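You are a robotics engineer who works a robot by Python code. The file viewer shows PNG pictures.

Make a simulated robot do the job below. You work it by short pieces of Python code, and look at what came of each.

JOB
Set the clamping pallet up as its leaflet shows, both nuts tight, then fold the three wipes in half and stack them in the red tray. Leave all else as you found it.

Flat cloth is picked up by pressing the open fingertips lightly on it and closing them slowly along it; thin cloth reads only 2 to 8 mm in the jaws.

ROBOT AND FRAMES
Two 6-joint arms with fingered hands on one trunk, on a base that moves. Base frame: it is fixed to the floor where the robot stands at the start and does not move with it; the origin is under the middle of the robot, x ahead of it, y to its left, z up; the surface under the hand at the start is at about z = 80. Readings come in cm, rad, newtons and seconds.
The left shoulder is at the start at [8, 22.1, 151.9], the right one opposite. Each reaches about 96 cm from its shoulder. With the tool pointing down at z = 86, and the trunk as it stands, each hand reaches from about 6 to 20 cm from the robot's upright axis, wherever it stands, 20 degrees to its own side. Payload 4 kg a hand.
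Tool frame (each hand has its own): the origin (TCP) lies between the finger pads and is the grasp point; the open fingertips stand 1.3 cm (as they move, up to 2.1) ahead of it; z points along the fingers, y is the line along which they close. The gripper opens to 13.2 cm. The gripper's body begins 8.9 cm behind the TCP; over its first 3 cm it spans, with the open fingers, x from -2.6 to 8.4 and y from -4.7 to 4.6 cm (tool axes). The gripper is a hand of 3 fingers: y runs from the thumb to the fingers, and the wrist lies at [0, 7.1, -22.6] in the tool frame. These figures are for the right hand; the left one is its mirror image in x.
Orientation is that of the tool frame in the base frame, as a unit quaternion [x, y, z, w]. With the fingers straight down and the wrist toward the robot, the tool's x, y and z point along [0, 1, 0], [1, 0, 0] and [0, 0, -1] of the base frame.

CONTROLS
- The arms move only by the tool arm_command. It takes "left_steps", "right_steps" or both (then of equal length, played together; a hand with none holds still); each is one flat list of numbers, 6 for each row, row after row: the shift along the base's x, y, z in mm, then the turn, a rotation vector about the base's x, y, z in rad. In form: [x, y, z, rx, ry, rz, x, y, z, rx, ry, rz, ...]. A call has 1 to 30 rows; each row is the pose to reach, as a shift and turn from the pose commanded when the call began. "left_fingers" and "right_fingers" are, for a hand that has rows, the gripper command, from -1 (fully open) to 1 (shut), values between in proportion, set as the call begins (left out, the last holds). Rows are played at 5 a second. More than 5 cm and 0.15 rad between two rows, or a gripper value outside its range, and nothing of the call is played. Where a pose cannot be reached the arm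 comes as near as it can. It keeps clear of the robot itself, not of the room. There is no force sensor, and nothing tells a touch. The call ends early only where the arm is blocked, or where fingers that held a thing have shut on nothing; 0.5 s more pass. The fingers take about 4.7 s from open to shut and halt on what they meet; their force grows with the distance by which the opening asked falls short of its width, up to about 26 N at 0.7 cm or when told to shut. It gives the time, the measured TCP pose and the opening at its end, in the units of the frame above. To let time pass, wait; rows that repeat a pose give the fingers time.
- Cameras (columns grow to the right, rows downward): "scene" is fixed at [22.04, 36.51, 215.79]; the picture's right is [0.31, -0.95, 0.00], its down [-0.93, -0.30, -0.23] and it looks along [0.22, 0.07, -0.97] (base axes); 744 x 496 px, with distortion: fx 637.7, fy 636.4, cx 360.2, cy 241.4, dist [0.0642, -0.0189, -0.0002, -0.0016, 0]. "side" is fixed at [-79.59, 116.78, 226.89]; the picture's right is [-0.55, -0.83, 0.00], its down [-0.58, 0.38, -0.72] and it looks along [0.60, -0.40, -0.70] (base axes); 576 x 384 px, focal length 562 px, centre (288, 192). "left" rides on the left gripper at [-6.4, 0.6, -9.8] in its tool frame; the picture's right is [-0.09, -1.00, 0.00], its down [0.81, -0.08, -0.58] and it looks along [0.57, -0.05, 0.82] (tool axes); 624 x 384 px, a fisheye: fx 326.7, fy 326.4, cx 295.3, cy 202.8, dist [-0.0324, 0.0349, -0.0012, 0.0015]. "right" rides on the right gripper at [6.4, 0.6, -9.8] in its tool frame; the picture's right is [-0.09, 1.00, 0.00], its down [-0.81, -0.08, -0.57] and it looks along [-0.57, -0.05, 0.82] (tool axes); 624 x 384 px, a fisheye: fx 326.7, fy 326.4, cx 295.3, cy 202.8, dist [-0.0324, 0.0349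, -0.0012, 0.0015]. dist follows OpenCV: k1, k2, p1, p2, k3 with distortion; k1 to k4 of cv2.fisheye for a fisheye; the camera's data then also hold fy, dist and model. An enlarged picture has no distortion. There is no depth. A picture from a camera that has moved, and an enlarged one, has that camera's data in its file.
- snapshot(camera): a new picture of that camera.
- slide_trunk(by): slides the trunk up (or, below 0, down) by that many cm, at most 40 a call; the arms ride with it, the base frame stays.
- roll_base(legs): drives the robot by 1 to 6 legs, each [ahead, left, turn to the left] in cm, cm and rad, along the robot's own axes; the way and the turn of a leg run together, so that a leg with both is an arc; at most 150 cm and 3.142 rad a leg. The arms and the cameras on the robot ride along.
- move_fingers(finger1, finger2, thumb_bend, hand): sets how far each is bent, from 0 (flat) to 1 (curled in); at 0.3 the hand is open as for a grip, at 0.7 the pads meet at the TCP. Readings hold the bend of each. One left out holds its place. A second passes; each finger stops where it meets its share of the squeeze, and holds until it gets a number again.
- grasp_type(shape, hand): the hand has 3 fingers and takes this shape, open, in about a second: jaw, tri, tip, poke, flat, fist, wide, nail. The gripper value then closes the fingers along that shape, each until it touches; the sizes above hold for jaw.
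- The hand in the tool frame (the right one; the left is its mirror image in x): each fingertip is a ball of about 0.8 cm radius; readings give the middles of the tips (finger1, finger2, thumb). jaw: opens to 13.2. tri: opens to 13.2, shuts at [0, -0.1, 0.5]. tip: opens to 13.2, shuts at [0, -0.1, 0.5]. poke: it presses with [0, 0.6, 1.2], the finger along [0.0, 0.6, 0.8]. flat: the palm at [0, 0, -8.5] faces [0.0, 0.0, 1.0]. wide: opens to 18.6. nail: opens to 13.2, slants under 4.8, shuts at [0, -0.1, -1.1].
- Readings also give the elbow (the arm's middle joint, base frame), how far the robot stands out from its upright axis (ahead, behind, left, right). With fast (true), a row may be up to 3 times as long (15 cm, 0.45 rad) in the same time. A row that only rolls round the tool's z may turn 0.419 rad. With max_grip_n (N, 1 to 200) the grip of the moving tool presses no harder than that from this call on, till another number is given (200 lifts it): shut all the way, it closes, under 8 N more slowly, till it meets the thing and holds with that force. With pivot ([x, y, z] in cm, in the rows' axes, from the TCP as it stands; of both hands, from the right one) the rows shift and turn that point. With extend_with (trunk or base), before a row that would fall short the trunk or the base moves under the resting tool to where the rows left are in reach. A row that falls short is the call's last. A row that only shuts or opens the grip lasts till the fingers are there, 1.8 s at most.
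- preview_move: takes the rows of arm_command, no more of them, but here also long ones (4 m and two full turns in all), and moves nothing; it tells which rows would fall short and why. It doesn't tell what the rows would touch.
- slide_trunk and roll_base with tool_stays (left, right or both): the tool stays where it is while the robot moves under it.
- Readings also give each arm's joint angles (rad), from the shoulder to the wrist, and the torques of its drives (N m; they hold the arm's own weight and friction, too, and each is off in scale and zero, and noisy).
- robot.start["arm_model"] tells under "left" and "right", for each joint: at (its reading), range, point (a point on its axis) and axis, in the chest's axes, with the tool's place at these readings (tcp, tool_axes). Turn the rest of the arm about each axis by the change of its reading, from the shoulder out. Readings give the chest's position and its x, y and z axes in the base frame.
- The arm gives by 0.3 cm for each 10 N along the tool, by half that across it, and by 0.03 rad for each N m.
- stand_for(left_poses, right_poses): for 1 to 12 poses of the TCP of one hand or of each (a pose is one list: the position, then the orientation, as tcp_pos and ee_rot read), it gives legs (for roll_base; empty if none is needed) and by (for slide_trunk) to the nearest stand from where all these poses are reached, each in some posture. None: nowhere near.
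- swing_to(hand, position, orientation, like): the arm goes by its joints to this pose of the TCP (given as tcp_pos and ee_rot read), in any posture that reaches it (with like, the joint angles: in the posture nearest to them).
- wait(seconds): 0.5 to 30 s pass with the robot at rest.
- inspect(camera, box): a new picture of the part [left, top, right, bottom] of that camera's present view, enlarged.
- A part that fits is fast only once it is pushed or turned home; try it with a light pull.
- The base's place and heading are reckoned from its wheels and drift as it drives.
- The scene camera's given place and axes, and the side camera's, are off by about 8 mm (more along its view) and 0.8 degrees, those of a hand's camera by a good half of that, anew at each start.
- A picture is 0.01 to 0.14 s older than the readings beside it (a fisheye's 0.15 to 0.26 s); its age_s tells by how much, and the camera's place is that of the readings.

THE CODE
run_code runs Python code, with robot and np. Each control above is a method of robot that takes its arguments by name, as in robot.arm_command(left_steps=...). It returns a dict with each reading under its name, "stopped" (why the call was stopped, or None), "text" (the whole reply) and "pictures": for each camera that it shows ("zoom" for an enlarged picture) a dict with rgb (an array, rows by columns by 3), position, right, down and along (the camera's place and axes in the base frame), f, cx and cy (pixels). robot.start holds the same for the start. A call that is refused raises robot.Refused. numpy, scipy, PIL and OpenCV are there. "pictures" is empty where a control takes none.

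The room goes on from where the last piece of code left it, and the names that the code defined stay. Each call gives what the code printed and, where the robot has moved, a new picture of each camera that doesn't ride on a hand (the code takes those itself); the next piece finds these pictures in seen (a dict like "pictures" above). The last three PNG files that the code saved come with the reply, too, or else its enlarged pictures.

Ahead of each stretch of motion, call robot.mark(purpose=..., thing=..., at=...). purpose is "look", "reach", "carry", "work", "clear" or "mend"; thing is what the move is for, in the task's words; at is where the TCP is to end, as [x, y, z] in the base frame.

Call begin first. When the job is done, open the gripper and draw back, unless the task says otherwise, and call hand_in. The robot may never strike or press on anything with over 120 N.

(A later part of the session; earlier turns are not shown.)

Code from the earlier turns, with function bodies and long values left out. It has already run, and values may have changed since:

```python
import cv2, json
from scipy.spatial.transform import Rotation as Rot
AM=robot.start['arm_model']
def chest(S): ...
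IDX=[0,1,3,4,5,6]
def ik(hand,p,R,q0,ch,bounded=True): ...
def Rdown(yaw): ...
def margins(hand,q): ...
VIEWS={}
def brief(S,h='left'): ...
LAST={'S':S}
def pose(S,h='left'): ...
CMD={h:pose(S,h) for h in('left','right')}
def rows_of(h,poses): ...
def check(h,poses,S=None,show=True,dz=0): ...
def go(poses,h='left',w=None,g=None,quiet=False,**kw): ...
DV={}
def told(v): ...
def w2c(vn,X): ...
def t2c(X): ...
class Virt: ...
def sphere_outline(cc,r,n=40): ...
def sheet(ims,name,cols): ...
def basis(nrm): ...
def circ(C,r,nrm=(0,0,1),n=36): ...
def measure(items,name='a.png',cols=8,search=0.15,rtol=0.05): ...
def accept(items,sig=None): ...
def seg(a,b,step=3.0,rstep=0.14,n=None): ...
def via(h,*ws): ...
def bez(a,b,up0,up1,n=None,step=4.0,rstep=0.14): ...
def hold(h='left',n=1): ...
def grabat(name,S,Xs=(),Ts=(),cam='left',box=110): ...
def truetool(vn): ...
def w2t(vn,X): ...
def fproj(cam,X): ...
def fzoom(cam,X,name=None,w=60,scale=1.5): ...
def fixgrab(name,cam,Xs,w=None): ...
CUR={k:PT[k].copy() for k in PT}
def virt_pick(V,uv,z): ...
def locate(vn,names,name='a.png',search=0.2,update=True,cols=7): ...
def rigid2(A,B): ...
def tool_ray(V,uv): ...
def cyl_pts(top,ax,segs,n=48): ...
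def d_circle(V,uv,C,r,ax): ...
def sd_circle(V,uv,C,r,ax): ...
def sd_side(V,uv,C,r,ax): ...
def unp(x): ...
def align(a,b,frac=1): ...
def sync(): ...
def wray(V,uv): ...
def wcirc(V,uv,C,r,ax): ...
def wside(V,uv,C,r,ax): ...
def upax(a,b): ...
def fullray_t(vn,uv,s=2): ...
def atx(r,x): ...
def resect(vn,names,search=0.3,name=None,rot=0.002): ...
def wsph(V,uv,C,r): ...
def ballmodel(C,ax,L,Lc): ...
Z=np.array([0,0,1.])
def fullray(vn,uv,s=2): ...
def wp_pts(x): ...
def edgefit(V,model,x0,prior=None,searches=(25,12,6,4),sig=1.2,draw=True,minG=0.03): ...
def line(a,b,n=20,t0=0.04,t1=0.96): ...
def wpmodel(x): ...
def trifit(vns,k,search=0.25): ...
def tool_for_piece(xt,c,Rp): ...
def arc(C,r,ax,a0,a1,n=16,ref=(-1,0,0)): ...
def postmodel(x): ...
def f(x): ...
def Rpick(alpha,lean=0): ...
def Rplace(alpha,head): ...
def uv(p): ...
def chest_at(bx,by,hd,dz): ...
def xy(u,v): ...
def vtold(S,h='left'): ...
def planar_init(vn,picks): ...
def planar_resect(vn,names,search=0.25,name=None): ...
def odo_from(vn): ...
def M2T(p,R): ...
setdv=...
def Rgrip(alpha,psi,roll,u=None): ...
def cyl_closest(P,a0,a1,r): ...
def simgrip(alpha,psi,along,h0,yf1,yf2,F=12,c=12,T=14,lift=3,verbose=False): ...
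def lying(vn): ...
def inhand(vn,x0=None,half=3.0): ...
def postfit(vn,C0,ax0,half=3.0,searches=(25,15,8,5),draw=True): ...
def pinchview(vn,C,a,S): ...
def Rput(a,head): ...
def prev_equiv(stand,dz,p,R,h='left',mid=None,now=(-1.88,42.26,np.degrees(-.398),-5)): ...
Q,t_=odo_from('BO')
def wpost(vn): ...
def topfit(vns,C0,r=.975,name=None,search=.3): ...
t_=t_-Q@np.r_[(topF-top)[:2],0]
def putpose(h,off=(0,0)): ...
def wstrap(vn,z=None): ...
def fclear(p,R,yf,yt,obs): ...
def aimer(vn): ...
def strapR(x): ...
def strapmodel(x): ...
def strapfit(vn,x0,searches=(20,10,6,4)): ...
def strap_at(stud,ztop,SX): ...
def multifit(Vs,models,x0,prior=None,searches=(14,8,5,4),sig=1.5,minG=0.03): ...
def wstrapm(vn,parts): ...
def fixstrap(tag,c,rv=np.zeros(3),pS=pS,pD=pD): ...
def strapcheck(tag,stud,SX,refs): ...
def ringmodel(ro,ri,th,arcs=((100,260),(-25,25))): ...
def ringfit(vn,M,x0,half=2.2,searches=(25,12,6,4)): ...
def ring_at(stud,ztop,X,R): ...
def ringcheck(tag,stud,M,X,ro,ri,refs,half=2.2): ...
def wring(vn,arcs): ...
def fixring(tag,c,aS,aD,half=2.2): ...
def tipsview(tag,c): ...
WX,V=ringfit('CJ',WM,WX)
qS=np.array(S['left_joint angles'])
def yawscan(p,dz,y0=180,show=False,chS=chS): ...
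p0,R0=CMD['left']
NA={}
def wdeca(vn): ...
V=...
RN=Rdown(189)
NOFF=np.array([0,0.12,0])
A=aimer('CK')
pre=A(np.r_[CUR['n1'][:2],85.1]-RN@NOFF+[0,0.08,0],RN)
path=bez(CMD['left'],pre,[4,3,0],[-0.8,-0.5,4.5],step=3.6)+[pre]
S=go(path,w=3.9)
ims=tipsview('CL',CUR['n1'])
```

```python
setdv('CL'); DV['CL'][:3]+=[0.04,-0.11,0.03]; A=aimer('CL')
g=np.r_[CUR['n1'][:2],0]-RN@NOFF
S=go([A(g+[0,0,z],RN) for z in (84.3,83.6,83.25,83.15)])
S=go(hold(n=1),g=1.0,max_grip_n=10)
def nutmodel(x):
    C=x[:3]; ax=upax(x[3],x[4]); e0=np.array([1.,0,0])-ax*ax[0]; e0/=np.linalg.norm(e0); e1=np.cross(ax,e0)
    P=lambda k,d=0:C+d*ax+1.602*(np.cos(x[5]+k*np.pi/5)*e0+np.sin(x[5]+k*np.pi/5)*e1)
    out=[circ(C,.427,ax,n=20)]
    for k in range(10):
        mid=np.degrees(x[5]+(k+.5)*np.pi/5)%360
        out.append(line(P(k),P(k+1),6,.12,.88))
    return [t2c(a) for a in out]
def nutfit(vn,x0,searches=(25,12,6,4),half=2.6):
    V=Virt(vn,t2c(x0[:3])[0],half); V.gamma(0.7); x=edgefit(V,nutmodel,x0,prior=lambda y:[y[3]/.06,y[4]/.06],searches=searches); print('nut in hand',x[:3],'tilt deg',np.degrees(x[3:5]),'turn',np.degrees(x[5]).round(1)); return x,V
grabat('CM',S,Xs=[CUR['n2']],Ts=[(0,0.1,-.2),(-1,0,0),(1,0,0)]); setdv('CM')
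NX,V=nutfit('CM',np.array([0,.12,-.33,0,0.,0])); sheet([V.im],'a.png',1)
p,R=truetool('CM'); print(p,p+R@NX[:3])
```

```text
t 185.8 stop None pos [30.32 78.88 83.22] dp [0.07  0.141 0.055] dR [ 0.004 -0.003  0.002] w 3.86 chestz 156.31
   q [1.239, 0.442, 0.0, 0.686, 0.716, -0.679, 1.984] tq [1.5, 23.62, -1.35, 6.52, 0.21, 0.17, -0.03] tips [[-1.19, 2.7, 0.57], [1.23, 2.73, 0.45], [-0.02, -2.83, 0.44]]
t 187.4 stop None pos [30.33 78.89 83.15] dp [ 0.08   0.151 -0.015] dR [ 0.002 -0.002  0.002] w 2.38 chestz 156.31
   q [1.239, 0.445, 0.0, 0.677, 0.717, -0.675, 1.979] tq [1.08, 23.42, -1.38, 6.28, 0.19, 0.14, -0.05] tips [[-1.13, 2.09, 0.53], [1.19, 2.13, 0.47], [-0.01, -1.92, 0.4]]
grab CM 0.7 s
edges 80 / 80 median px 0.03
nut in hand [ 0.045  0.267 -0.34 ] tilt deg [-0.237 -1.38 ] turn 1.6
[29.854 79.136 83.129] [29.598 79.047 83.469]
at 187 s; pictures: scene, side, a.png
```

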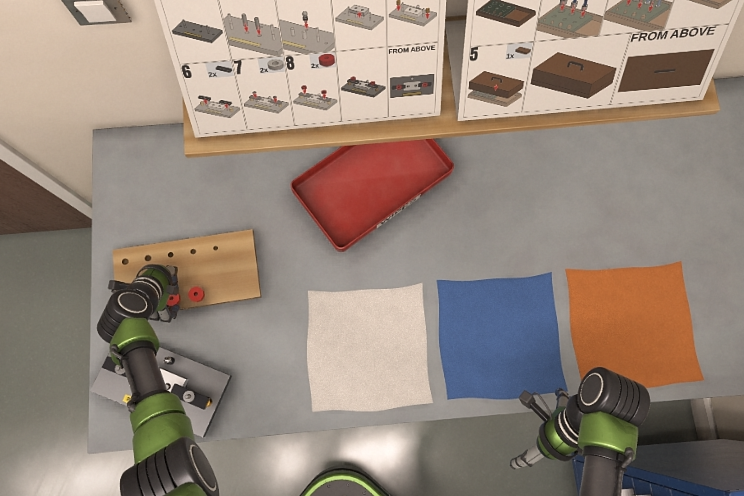

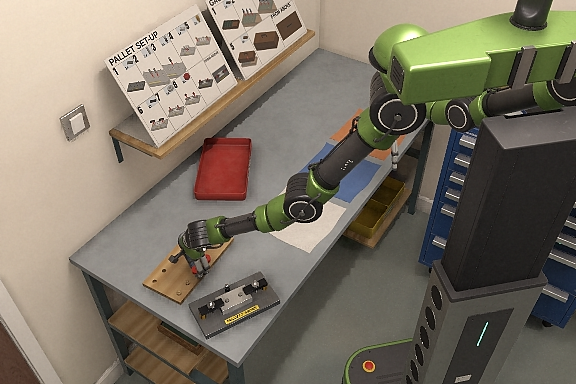

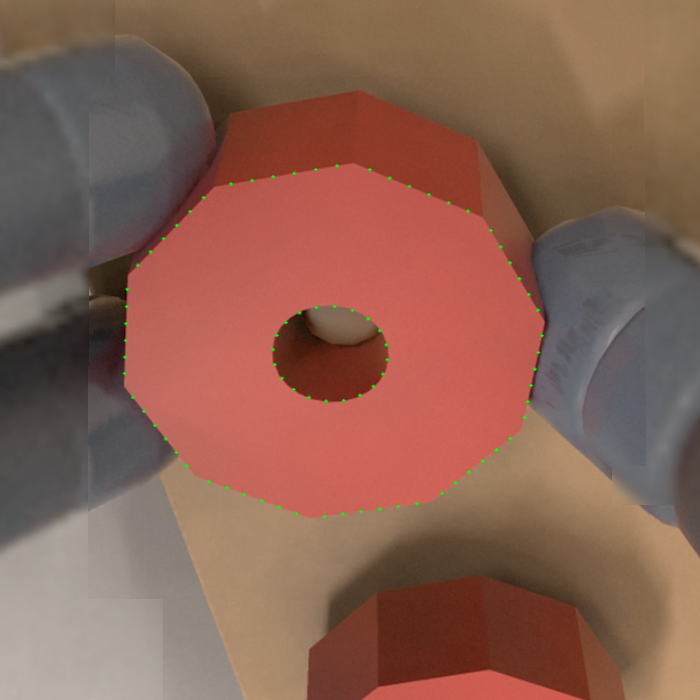

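```python
A=aimer('CM'); p0,R0=CMD['left']
def nut_at(stud,ztop,X,yaw):
    R=Rdown(yaw); R=align(R@upax(X[3],X[4]),-Z)@R; return np.r_[stud[:2],ztop]-R@X[:3],R
Y0=226
tgt=A(*nut_at(CUR['sL']+[-0.05,0.05,0],89.85,NX,Y0))
up=(p0+[0,0,1.6],R0)
path=[(p0+[0,0,.6],R0),up]+bez(up,tgt,[-.5,0,5.5],[1.2,-.2,2.6],step=3.4)+[tgt]
print([(round(float(p[2]),1),round(float(np.linalg.norm((Q.T@(p-t_)-CUR['sL'])[:2])),1)) for p,R in path])
t=robot.preview_move(left_steps=rows_of('left',path))['text']; print(t); assert t.startswith('every')
robot.mark(purpose='carry',thing='first red nut',at=[float(a) for a in tgt[0]-[0,0,.6]])
S=go(path)
def nutcheck(tag,stud,X,refs=(),fixed=True):
    grabat(tag,S,Xs=[CUR[k] for k in refs],Ts=[(0,.1,-.2),(-1.2,0,0),(1,0,0)]); setdv(tag); X,V=nutfit(tag,X); p,R=truetool(tag); c=p+R@X[:3]; ax=R@upax(X[3],X[4])
    V.dots(w2c(tag,circ(stud,.3)),(255,0,0)); ims=[V.im]; print('hand: centre',c,'off',c[:2]-stud[:2],'axis',ax)
    e=R@np.array([np.cos(X[5]),np.sin(X[5]),0]); ang=np.arctan2(e[1],e[0])
    if fixed:
        fixgrab('sc'+tag,'scene',[c,stud]); fixgrab('sd'+tag,'side',[c,stud])
        for f in ('sc'+tag,'sd'+tag):
            V=Virt(f,w2c(f,c-[0,0,1.2])[0],3.4); V.gamma(0.7); V.dots(np.vstack(wnut(f)(np.r_[c,ang]))); V.dots(w2c(f,circ(stud,.3)),(255,0,0)); ims.append(V.im)
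    ims.append(cv2.resize(VIEWS[tag]['full']['rgb'][:,120:504],(700,700))); sheet(ims,'a.png',2); return X,c,ax,ang
def wnut(vn):
    def m(x):
        P=[x[:3]+1.602*np.array([np.cos(x[3]+k*np.pi/5),np.sin(x[3]+k*np.pi/5),0]) for k in range(11)]
        return [w2c(vn,line(P[k],P[k+1],5,.15,.85)) for k in range(10)]+[w2c(vn,circ(x[:3],.427,n=16))]
    return m
NX,c,ax,ang=nutcheck('CN',CUR['sL'],NX,['dtL','dtR','ballP'])
```

```text
[(83.8, 16.8), (84.8, 16.8), (86.0, 16.4), (87.4, 15.2), (88.7, 13.1), (89.8, 10.3), (90.5, 7.1), (90.7, 4.2), (90.5, 2.0), (90.1, 0.6), (89.5, 0.2), (89.5, 0.2)]
every row is in reach
left fingertips at the last pose, as now bent (base frame): [[11.6, 81.8, 89.1], [13.3, 80.1, 89.1], [15.3, 83.7, 89.1]]
t 190.1 stop None pos [13.96 82.4  89.54] dp [0.064 0.109 0.001] dR [-0.    -0.008 -0.005] w 2.41 chestz 156.32
   q [1.503, 0.091, 0.0, 1.388, 0.276, -0.848, 2.712] tq [0.71, 16.05, -1.28, 7.83, 0.01, 0.34, 0.04] tips [[-1.22, 1.99, 0.51], [1.19, 2.13, 0.47], [-0.01, -1.92, 0.4]]
grab CN 0.8 s
edges 80 / 80 median px 0.05
nut in hand [ 0.032  0.245 -0.351] tilt deg [ 0.514 -0.784] turn 1.6
hand: centre [13.302 82.277 89.884] off [-0.066  0.014] axis [ 0.005 -0.021 -1.   ]
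at 190 s; pictures: scene, side, a.png
```

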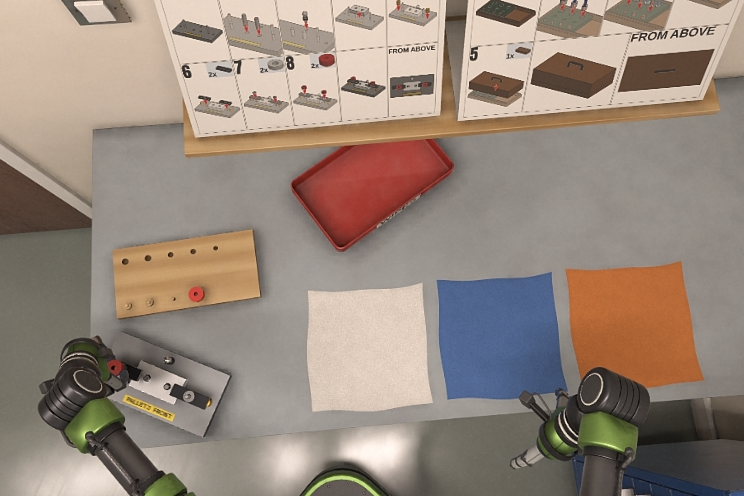

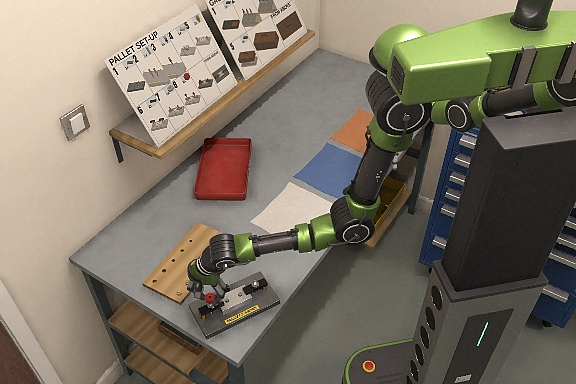

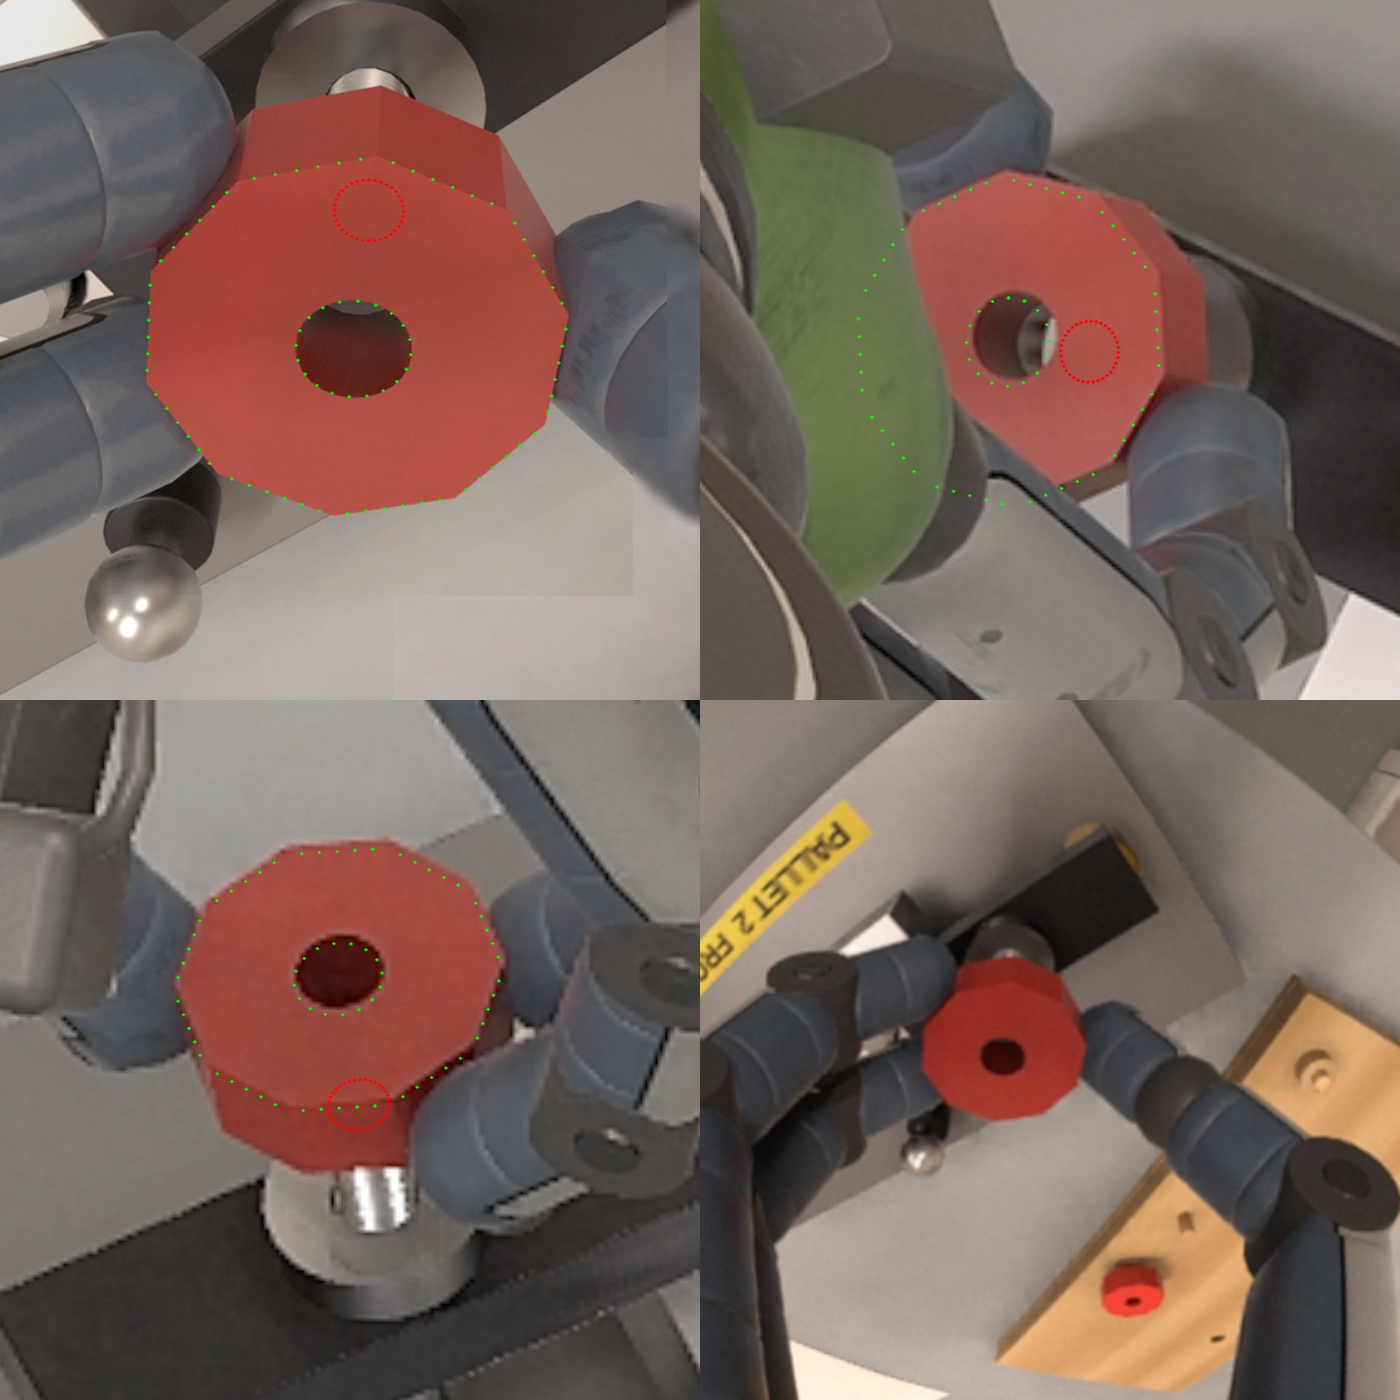

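```python
def fixnut(tag,c,ang,show=True):
    Vs=[Virt(f+tag,w2c(f+tag,c)[0],2.6) for f in('sc','sd')]
    for V in Vs: V.gamma(.7)
    x=multifit(Vs,[wnut('sc'+tag),wnut('sd'+tag)],np.r_[c,ang],searches=(20,10,6,4),prior=lambda y:[(y[2]-c[2])/.3])
    if show: sheet([V.im for V in Vs],'b.png',2)
    print('fixed: nut top',x[:3],'angle %.1f'%(np.degrees(x[3])%36)); return x
xn=fixnut('CN',c+[.06,0,.04],ang); off=xn[:2]+1.8*ax[:2]*.5-CUR['sL'][:2]; print(off)
assert np.linalg.norm(off)<.2
p0,R0=CMD['left']; R1=align(ax,-Z,0.5)@R0
path=[(p0+[-off[0],-off[1],z],R1) for z in (-0.15,-0.4,-0.6,-0.8,-0.95,-0.95)]
robot.mark(purpose='work',thing='first red nut',at=[float(a) for a in path[-1][0]])
S=go(path)
NX,c,ax,ang=nutcheck('CO',CUR['sL'],NX); xn=fixnut('CO',c+[.06,0,.04],ang)
```

```text
median px 0.94
fixed: nut top [13.374 82.235 89.884] angle 26.8
[ 0.011 -0.047]
t 191.4 stop None pos [13.98 82.46 88.67] dp [0.095 0.122 0.081] dR [-0.003 -0.003 -0.004] w 2.41 chestz 156.32
   q [1.497, 0.094, 0.0, 1.356, 0.271, -0.813, 2.709] tq [0.43, 16.9, -1.37, 7.69, 0.01, 0.35, 0.02] tips [[-1.22, 1.99, 0.51], [1.19, 2.13, 0.47], [-0.01, -1.92, 0.4]]
grab CO 0.6 s
edges 80 / 80 median px 0.03
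nut in hand [ 0.032  0.245 -0.35 ] tilt deg [ 0.539 -0.807] turn 1.5
hand: centre [13.33  82.347 89.001] off [-0.038  0.084] axis [-0.   -0.01 -1.  ]
median px 0.56
fixed: nut top [13.386 82.29  89.022] angle 26.6
at 191 s; pictures: scene, side, a.png, b.png
```

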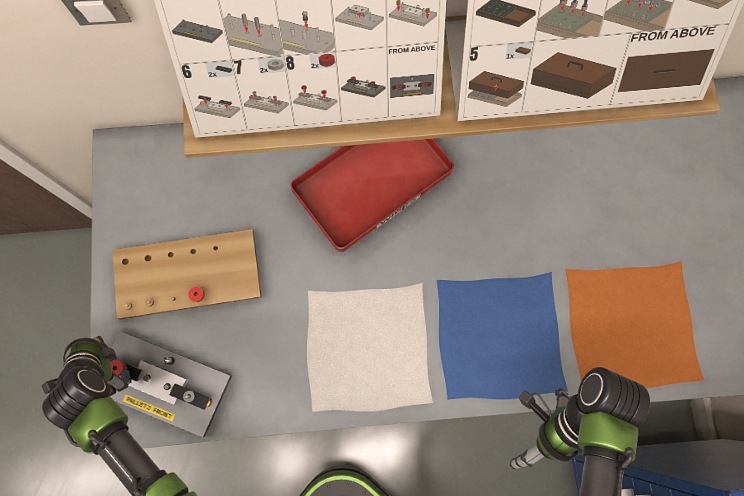

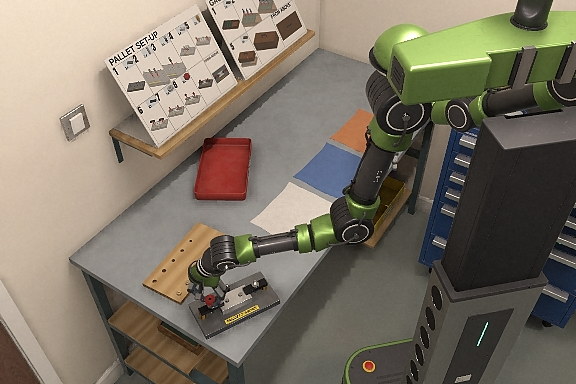

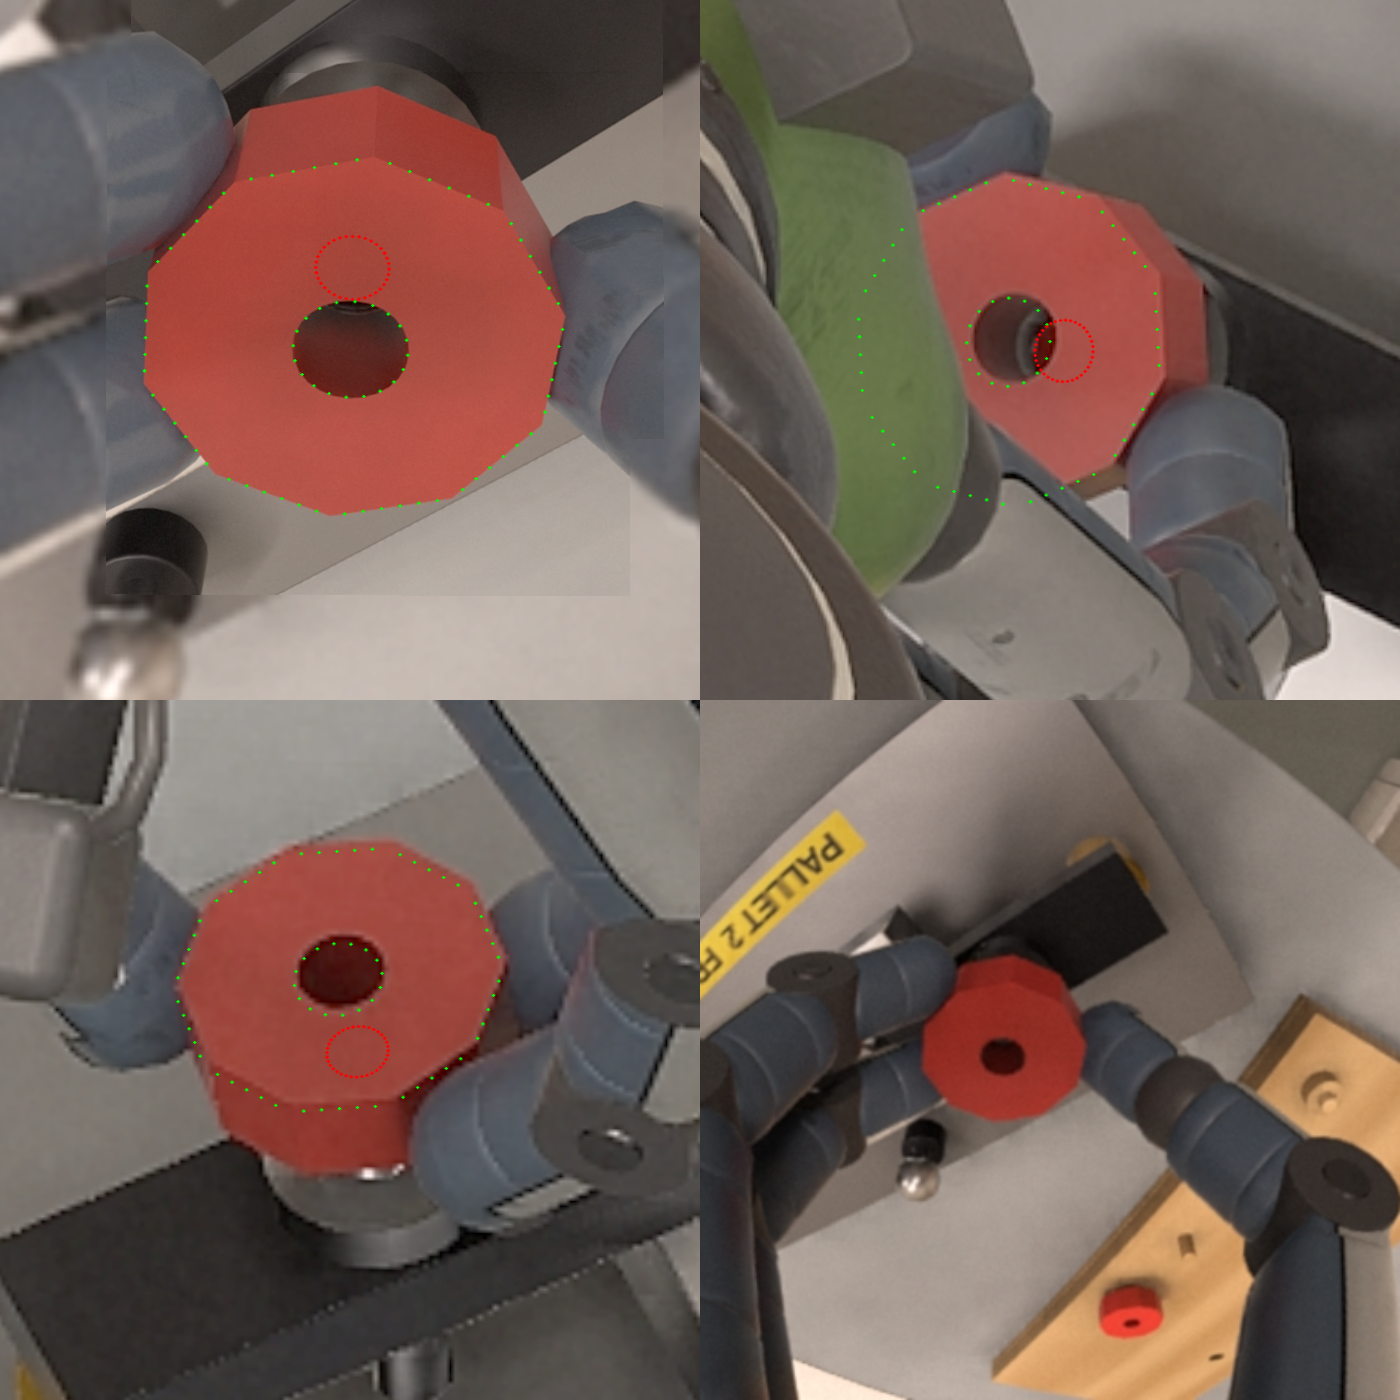

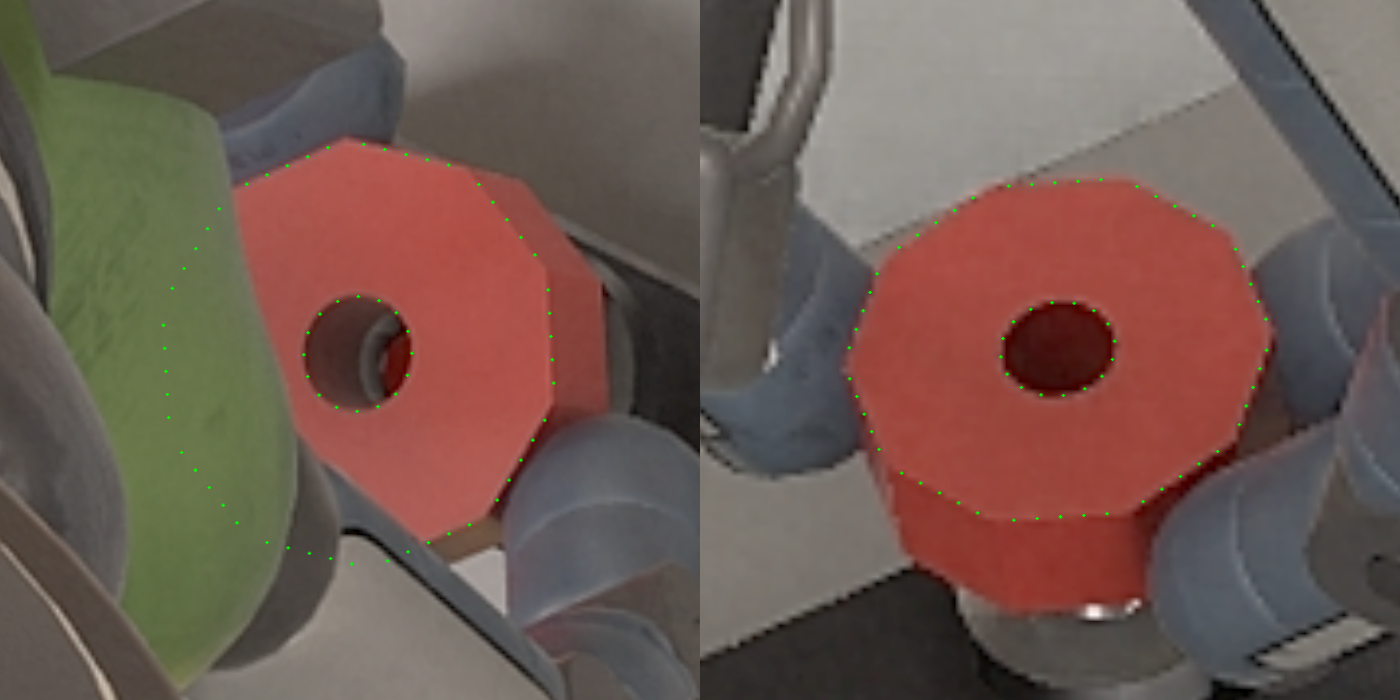

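```python
p0,R0=CMD['left']
S=go([(p0+[-0.01,-0.02,z],R0) for z in (-0.15,-0.3,-0.38,-0.38)])
NX,c,ax,ang=nutcheck('CP',CUR['sL'],NX); xn=fixnut('CP',c+[.06,-.05,.04],ang,False)
```

```text
t 192.2 stop None pos [13.96 82.48 88.27] dp [0.085 0.162 0.061] dR [-0.    -0.002 -0.006] w 2.41 chestz 156.31
   q [1.497, 0.098, 0.0, 1.342, 0.274, -0.801, 2.702] tq [1.41, 17.18, -1.26, 7.7, 0.09, 0.32, -0.05] tips [[-1.22, 1.99, 0.51], [1.19, 2.13, 0.47], [-0.01, -1.92, 0.4]]
grab CP 0.6 s
edges 80 / 80 median px 0.02
nut in hand [ 0.031  0.245 -0.351] tilt deg [ 0.522 -0.853] turn 1.5
hand: centre [13.31  82.362 88.611] off [-0.058  0.099] axis [ 0.001 -0.009 -1.   ]
median px 0.54
fixed: nut top [13.371 82.308 88.618] angle 26.7
at 192 s; pictures: scene, side, a.png
```

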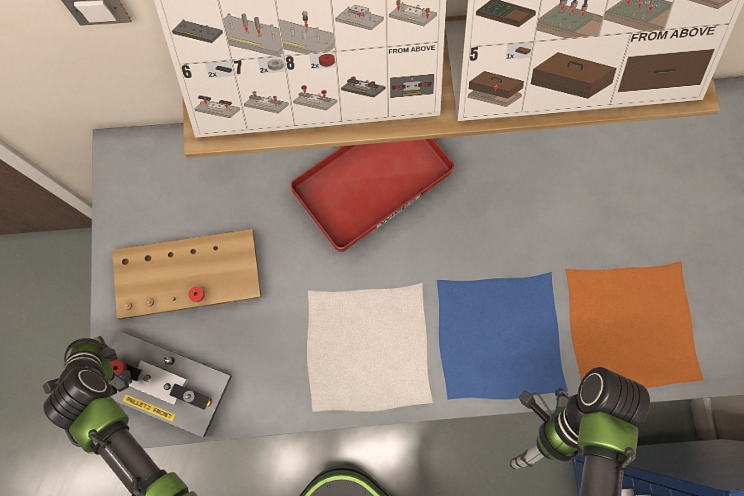

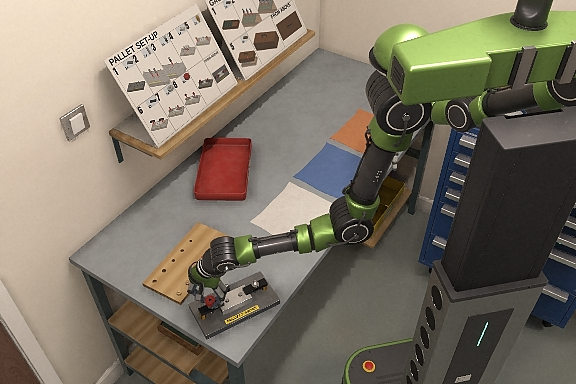

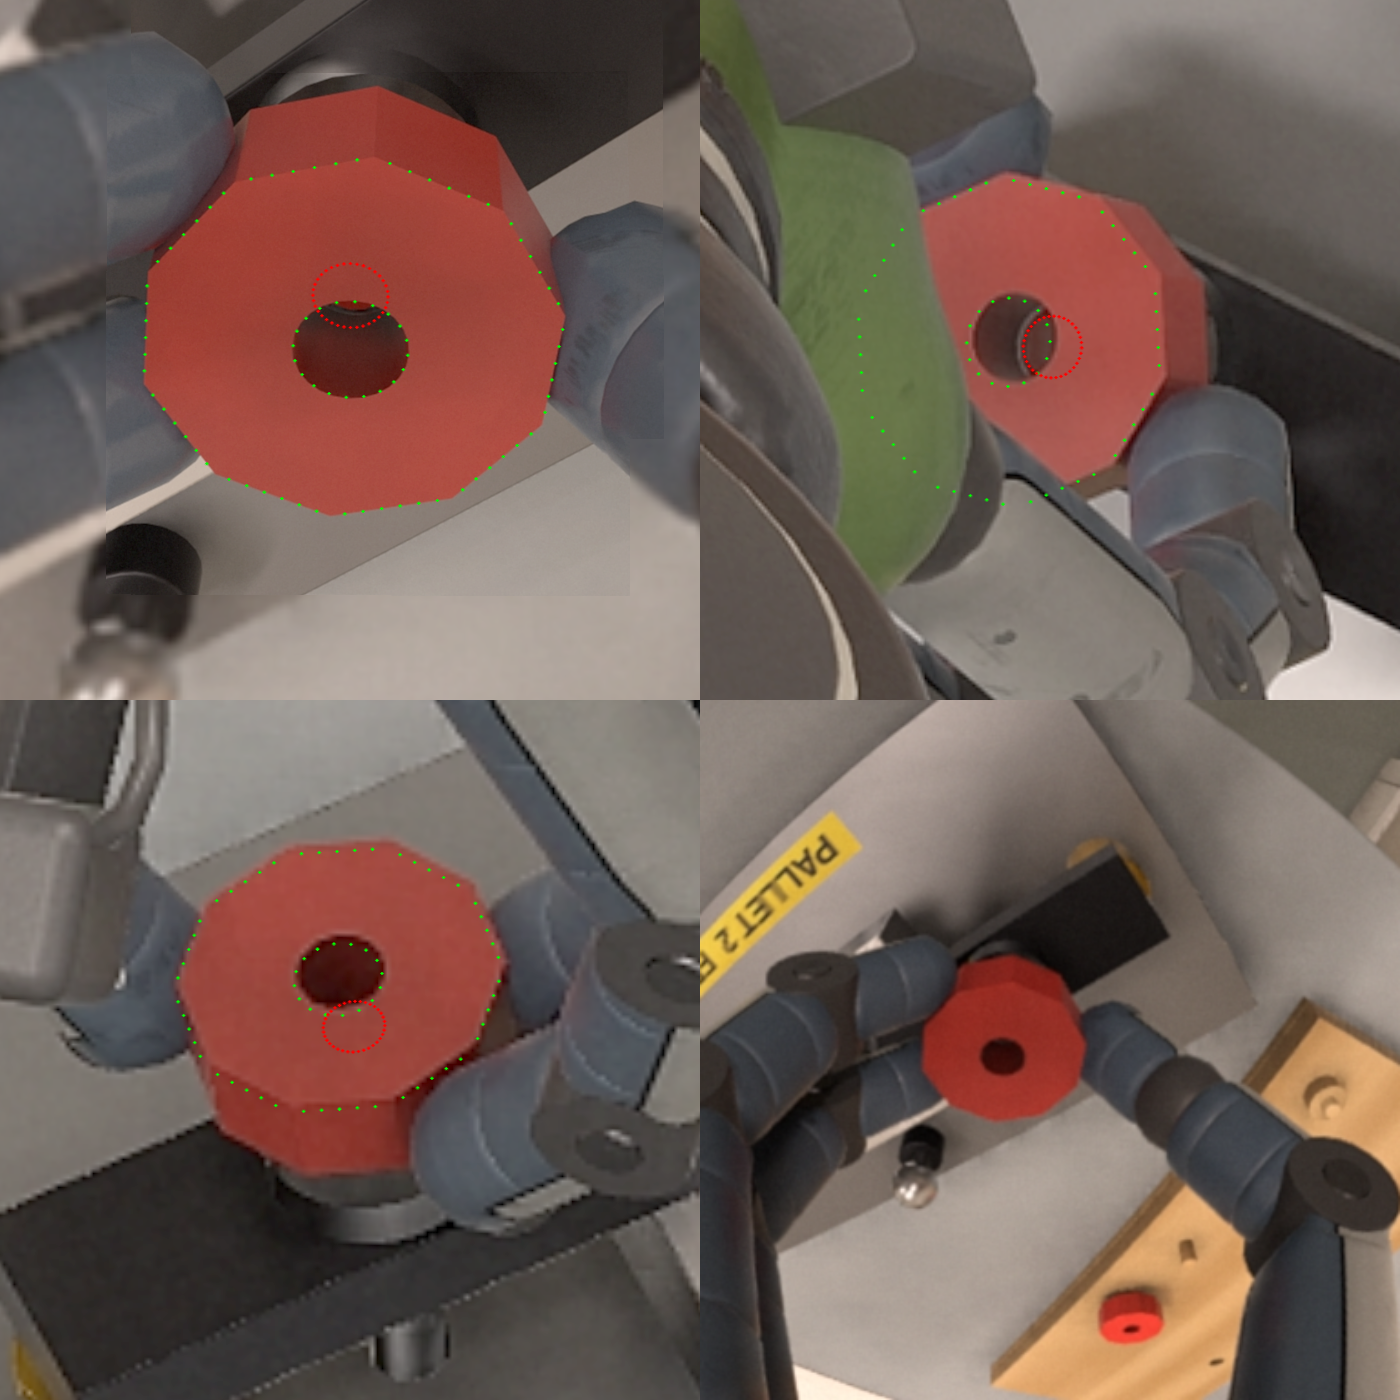

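```python
p0,R0=CMD['left']
S=go([(p0+[-0.0,-0.03,z],R0) for z in (-0.2,-0.4,-0.55,-0.55)])
NX,c,ax,ang=nutcheck('CQ',CUR['sL'],NX); xn=fixnut('CQ',c+[.06,-.05,.04],ang,False)
```

```text
t 193.1 stop None pos [13.95 82.44 87.94] dp [0.075 0.152 0.281] dR [-0.    -0.002 -0.006] w 2.41 chestz 156.32
   q [1.497, 0.099, 0.0, 1.326, 0.276, -0.789, 2.698] tq [0.66, 13.92, -1.35, 5.74, 0.0, 0.08, -0.01] tips [[-1.22, 1.99, 0.51], [1.19, 2.13, 0.47], [-0.01, -1.92, 0.4]]
grab CQ 0.6 s
edges 80 / 80 median px 0.04
nut in hand [ 0.041  0.243 -0.401] tilt deg [-0.065 -1.006] turn 1.5
hand: centre [13.301 82.313 88.348] off [-0.067  0.05 ] axis [-0.005  0.001 -1.   ]
median px 0.54
fixed: nut top [13.371 82.267 88.342] angle 26.2
at 193 s; pictures: scene, side, a.png
```

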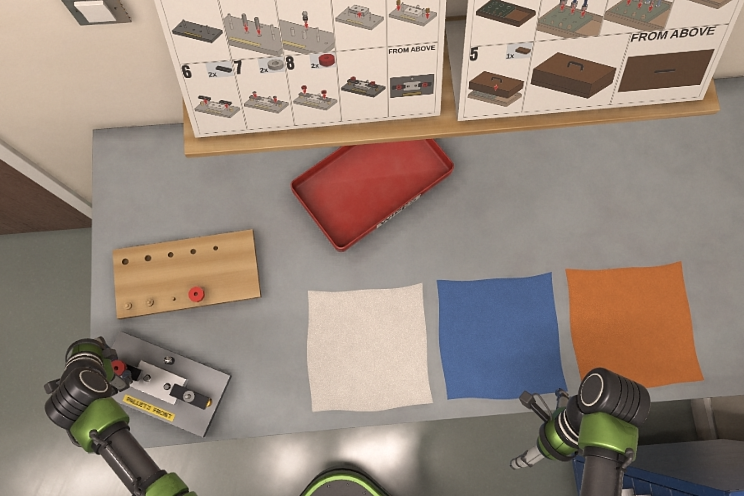

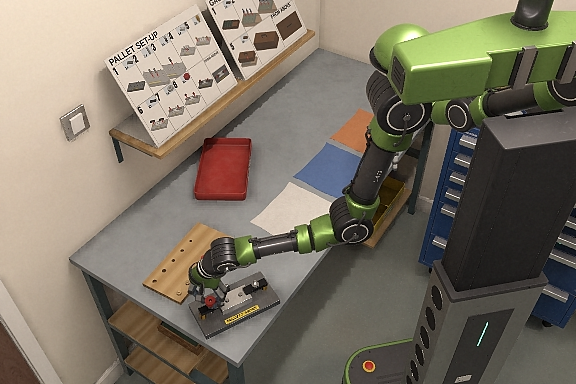

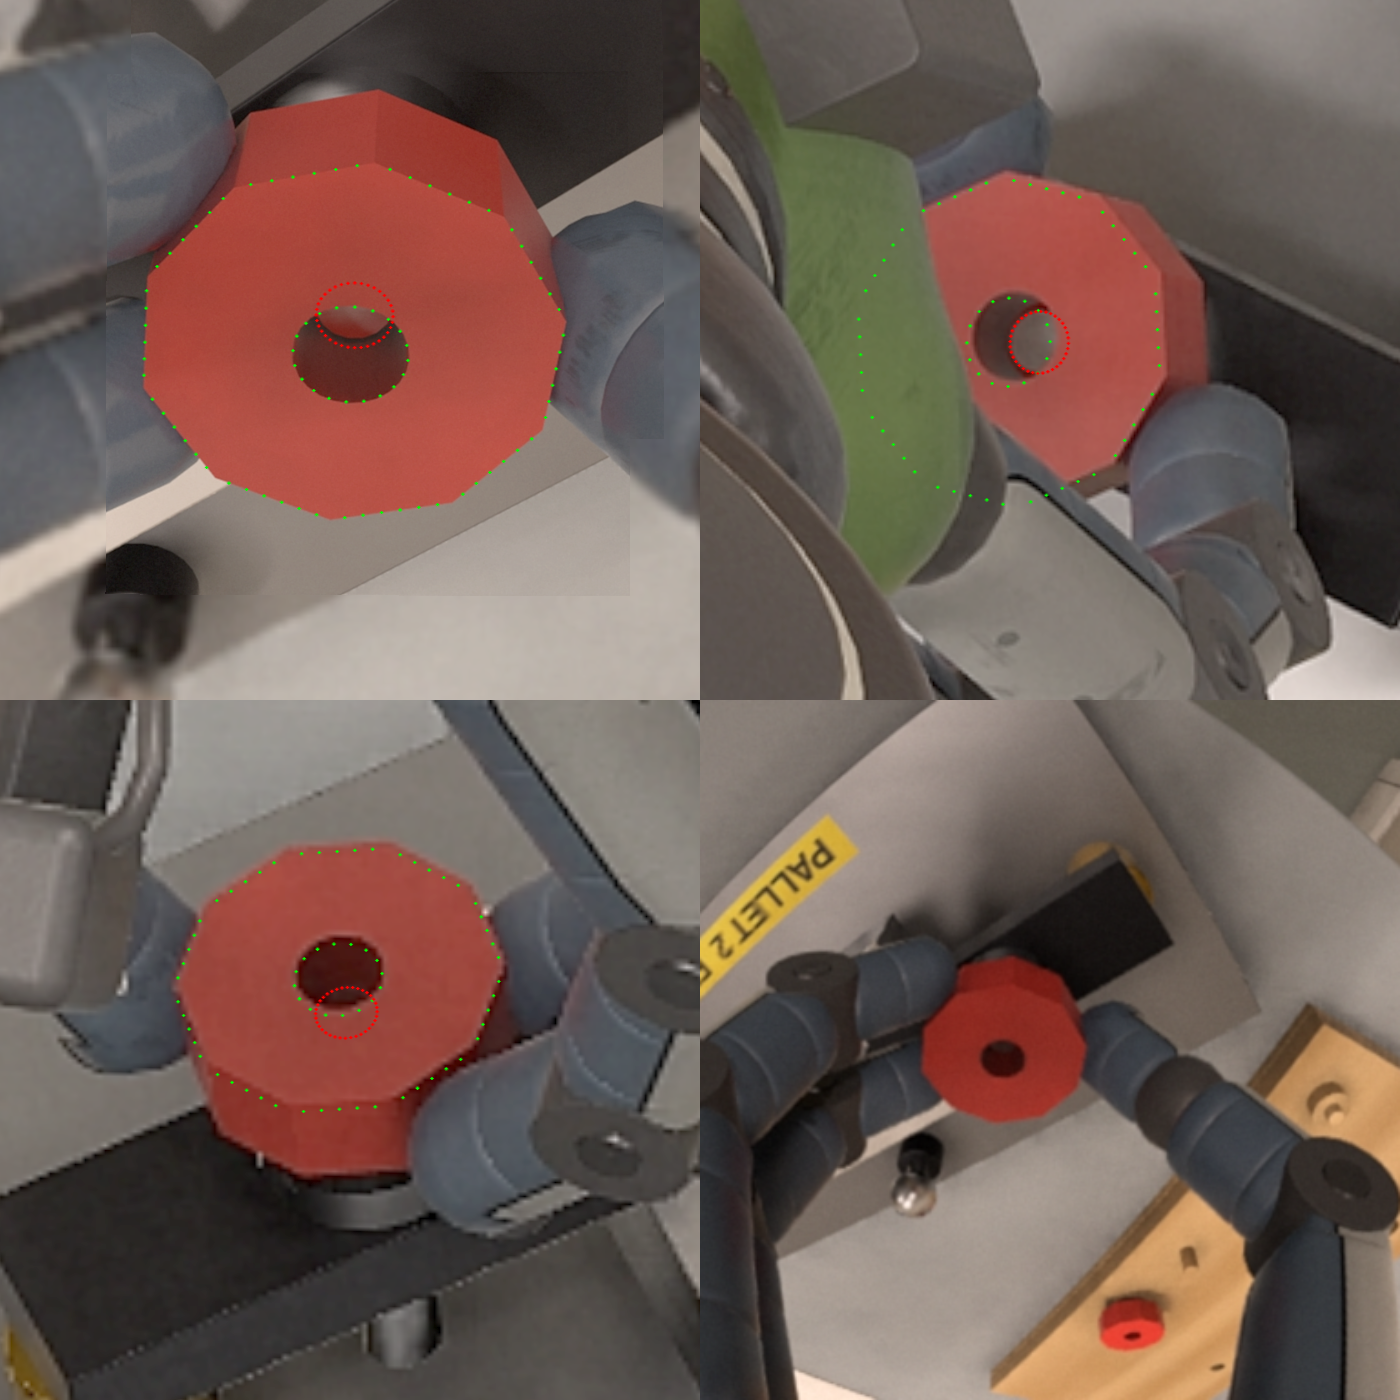

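```python
def turnpath(start,axis_t,deg,dz,step=0.26):
    """turn about the upright line through the tool point axis_t; eased at both ends"""
    p0,R0=start; piv=p0+R0@np.array(axis_t); a=np.radians(abs(deg)); n=int(np.ceil(a/step))+1
    w=np.ones(n); w[0]=w[-1]=0.5; s=np.cumsum(w)/w.sum(); out=[]
    for f in s:
        D=Rot.from_rotvec([0,0,np.radians(deg)*f]).as_matrix(); out.append((piv+D@(p0-piv)+[0,0,dz*f],D@R0))
    return out
axis_t=NX[:3]+0.8*upax(NX[3],NX[4])
p0,R0=CMD['left']; st=(p0+[0,0,0.05],R0)
fullp=turnpath(st,axis_t,-330,-0.12)
print(len(fullp),robot.preview_move(left_steps=rows_of('left',fullp))['text'])
```

```text
24 left hand would fall short: row 14, 15, 16, 17, 18, 19, 20, 21, 22, 23, 24 (row 14: joint 6 at its end (1 is at the shoulder); short by 0.2 cm and 2.705 rad; another posture of the arm reaches the last pose; with extend_with the robot looks for a place from which the rows are in reach)
left fingertips at the last pose, as now bent (base frame): [[12.1, 80.8, 87.1], [14.4, 80.1, 87.1], [14.3, 84.3, 87.2]]
at 193 s; pictures: scene, side
```

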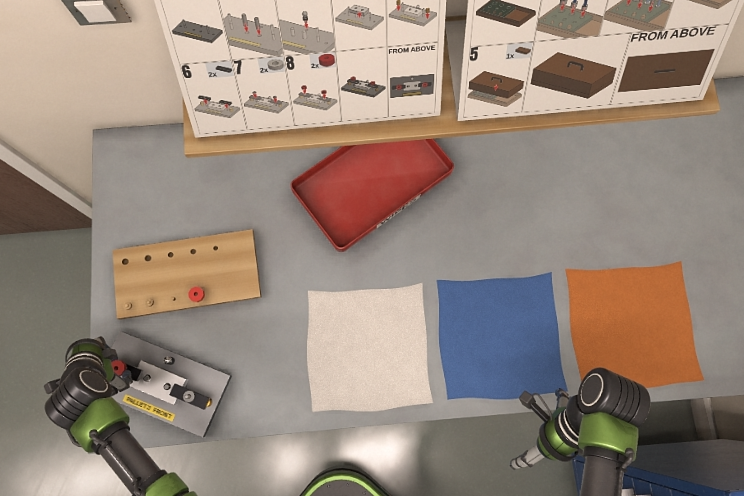

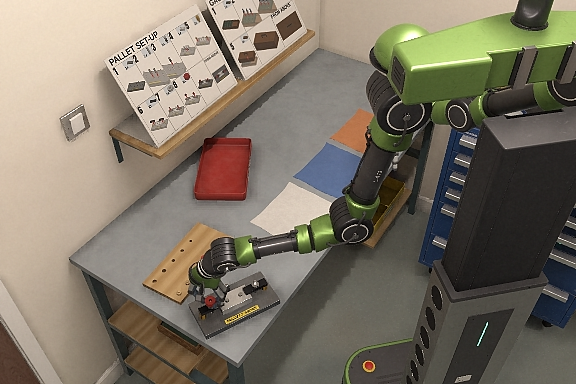

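```python
def rows_of(h,poses):
    p0,R0=CMD[h]; out=[]; prev=np.zeros(3)
    for p,R in poses:
        rv=Rot.from_matrix(R@R0.T).as_rotvec(); a=np.linalg.norm(rv)
        if a>1e-6:
            alt=rv*(1-2*np.pi/a)
            if np.linalg.norm(alt-prev)<np.linalg.norm(rv-prev): rv=alt
        prev=rv; out+=list((np.array(p)-p0)*10)+list(rv)
    return [float(a) for a in out]
print(robot.preview_move(left_steps=rows_of('left',fullp))['text'])
_=check('left',fullp)
```

```text
every row is in reach
left fingertips at the last pose, as now bent (base frame): [[12.1, 80.8, 87.1], [14.4, 80.1, 87.1], [14.3, 84.3, 87.2]]
[13.898 82.269 87.707] [ 1.505  0.113  1.299  0.37  -0.819  2.526] err 0.00 marg 0.36
[13.937 82.223 87.701] [ 1.537  0.138  1.267  0.537 -0.937  2.197] err 0.00 marg 0.33
[13.964 82.169 87.696] [ 1.562  0.174  1.221  0.637 -1.079  1.924] err 0.00 marg 0.31
[13.976 82.11  87.691] [ 1.577  0.218  1.162  0.684 -1.229  1.688] err 0.00 marg 0.29
[13.973 82.05  87.686] [ 1.584  0.267  1.093  0.69  -1.375  1.474] err 0.00 marg 0.28
[13.955 81.993 87.681] [ 1.581  0.321  1.016  0.662 -1.508  1.269] err 0.00 marg 0.29
[13.924 81.941 87.675] [ 1.571  0.375  0.934  0.604 -1.624  1.065] err 0.00 marg 0.30
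[13.881 81.899 87.67 ] [ 1.555  0.428  0.851  0.519 -1.719  0.858] err 0.00 marg 0.29
[13.829 81.869 87.665] [ 1.533  0.476  0.772  0.411 -1.79   0.646] err 0.00 marg 0.22
[13.771 81.853 87.66 ] [ 1.507  0.516  0.704  0.285 -1.837  0.431] err 0.00 marg 0.17
[13.71  81.852 87.655] [ 1.479  0.544  0.656  0.147 -1.862  0.215] err 0.00 marg 0.15
[13.652 81.865 87.649] [ 1.449  0.555  0.637  0.003 -1.869  0.   ] err 0.00 marg 0.14
[13.598 81.893 87.644] [ 1.42   0.546  0.652 -0.141 -1.862 -0.214] err 0.00 marg 0.15
[13.554 81.933 87.639] [ 1.391  0.519  0.698 -0.279 -1.837 -0.43 ] err 0.00 marg 0.17
[13.52  81.983 87.634] [ 1.365  0.48   0.765 -0.406 -1.792 -0.645] err 0.00 marg 0.22
[13.5   82.04  87.628] [ 1.343  0.432  0.843 -0.516 -1.722 -0.857] err 0.00 marg 0.29
[13.495 82.1   87.623] [ 1.326  0.379  0.925 -0.602 -1.628 -1.064] err 0.00 marg 0.38
[13.504 82.159 87.618] [ 1.316  0.325  1.007 -0.662 -1.513 -1.268] err 0.00 marg 0.49
[13.528 82.215 87.613] [ 1.313  0.272  1.085 -0.692 -1.38  -1.472] err 0.00 marg 0.55
[13.565 82.262 87.608] [ 1.319  0.222  1.154 -0.688 -1.235 -1.685] err 0.00 marg 0.55
[13.613 82.299 87.602] [ 1.334  0.178  1.213 -0.644 -1.085 -1.919] err 0.00 marg 0.53
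[13.668 82.323 87.597] [ 1.358  0.141  1.26  -0.547 -0.942 -2.19 ] err 0.00 marg 0.51
[13.727 82.332 87.592] [ 1.389  0.116  1.293 -0.385 -0.821 -2.516] err 0.00 marg 0.48
[13.758 82.331 87.589] [ 1.407  0.107  1.303 -0.277 -0.777 -2.703] err 0.00 marg 0.30
at 193 s; pictures: scene, side
```

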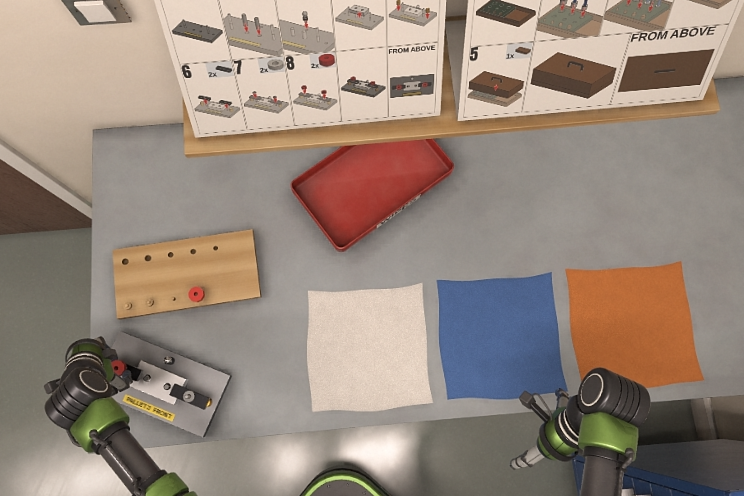

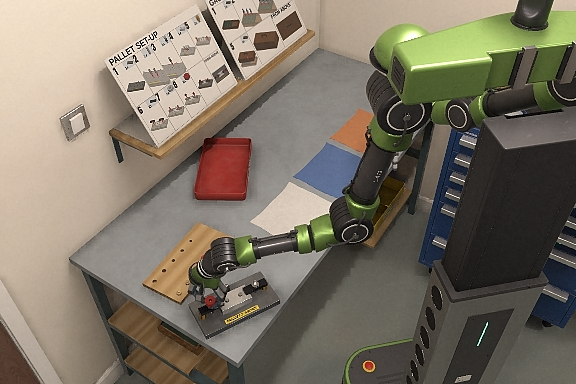

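```python
robot.mark(purpose='work',thing='first red nut',at=[float(a) for a in p0])
half1=turnpath(st,axis_t,-162,-0.06)
try: S=go(half1)
except robot.Refused as e: print('refused',e)
NX,c,ax,ang=nutcheck('CR',CUR['sL'],NX); xn=fixnut('CR',c+[.06,-.05,.0],ang,False)
```

```text
t 196.1 stop None pos [13.69 81.99 87.84] dp [0.026 0.129 0.191] dR [-0.008  0.002 -0.   ] w 2.48 chestz 156.32
   q [1.463, 0.546, 0.0, 0.661, 0.033, -1.89, 0.037] tq [0.73, 22.67, -1.4, 4.99, -0.09, 0.14, -0.06] tips [[-1.22, 1.99, 0.51], [1.15, 1.93, 0.47], [-0.01, -1.92, 0.4]]
grab CR 0.7 s
edges 80 / 80 median px 0.02
nut in hand [ 0.038  0.222 -0.466] tilt deg [-0.003 -0.567] turn 0.8
hand: centre [13.285 82.3   88.304] off [-0.083  0.037] axis [ 0.006  0.002 -1.   ]
median px 0.52
fixed: nut top [13.376 82.269 88.283] angle 8.9
at 196 s; pictures: scene, side, a.png
```

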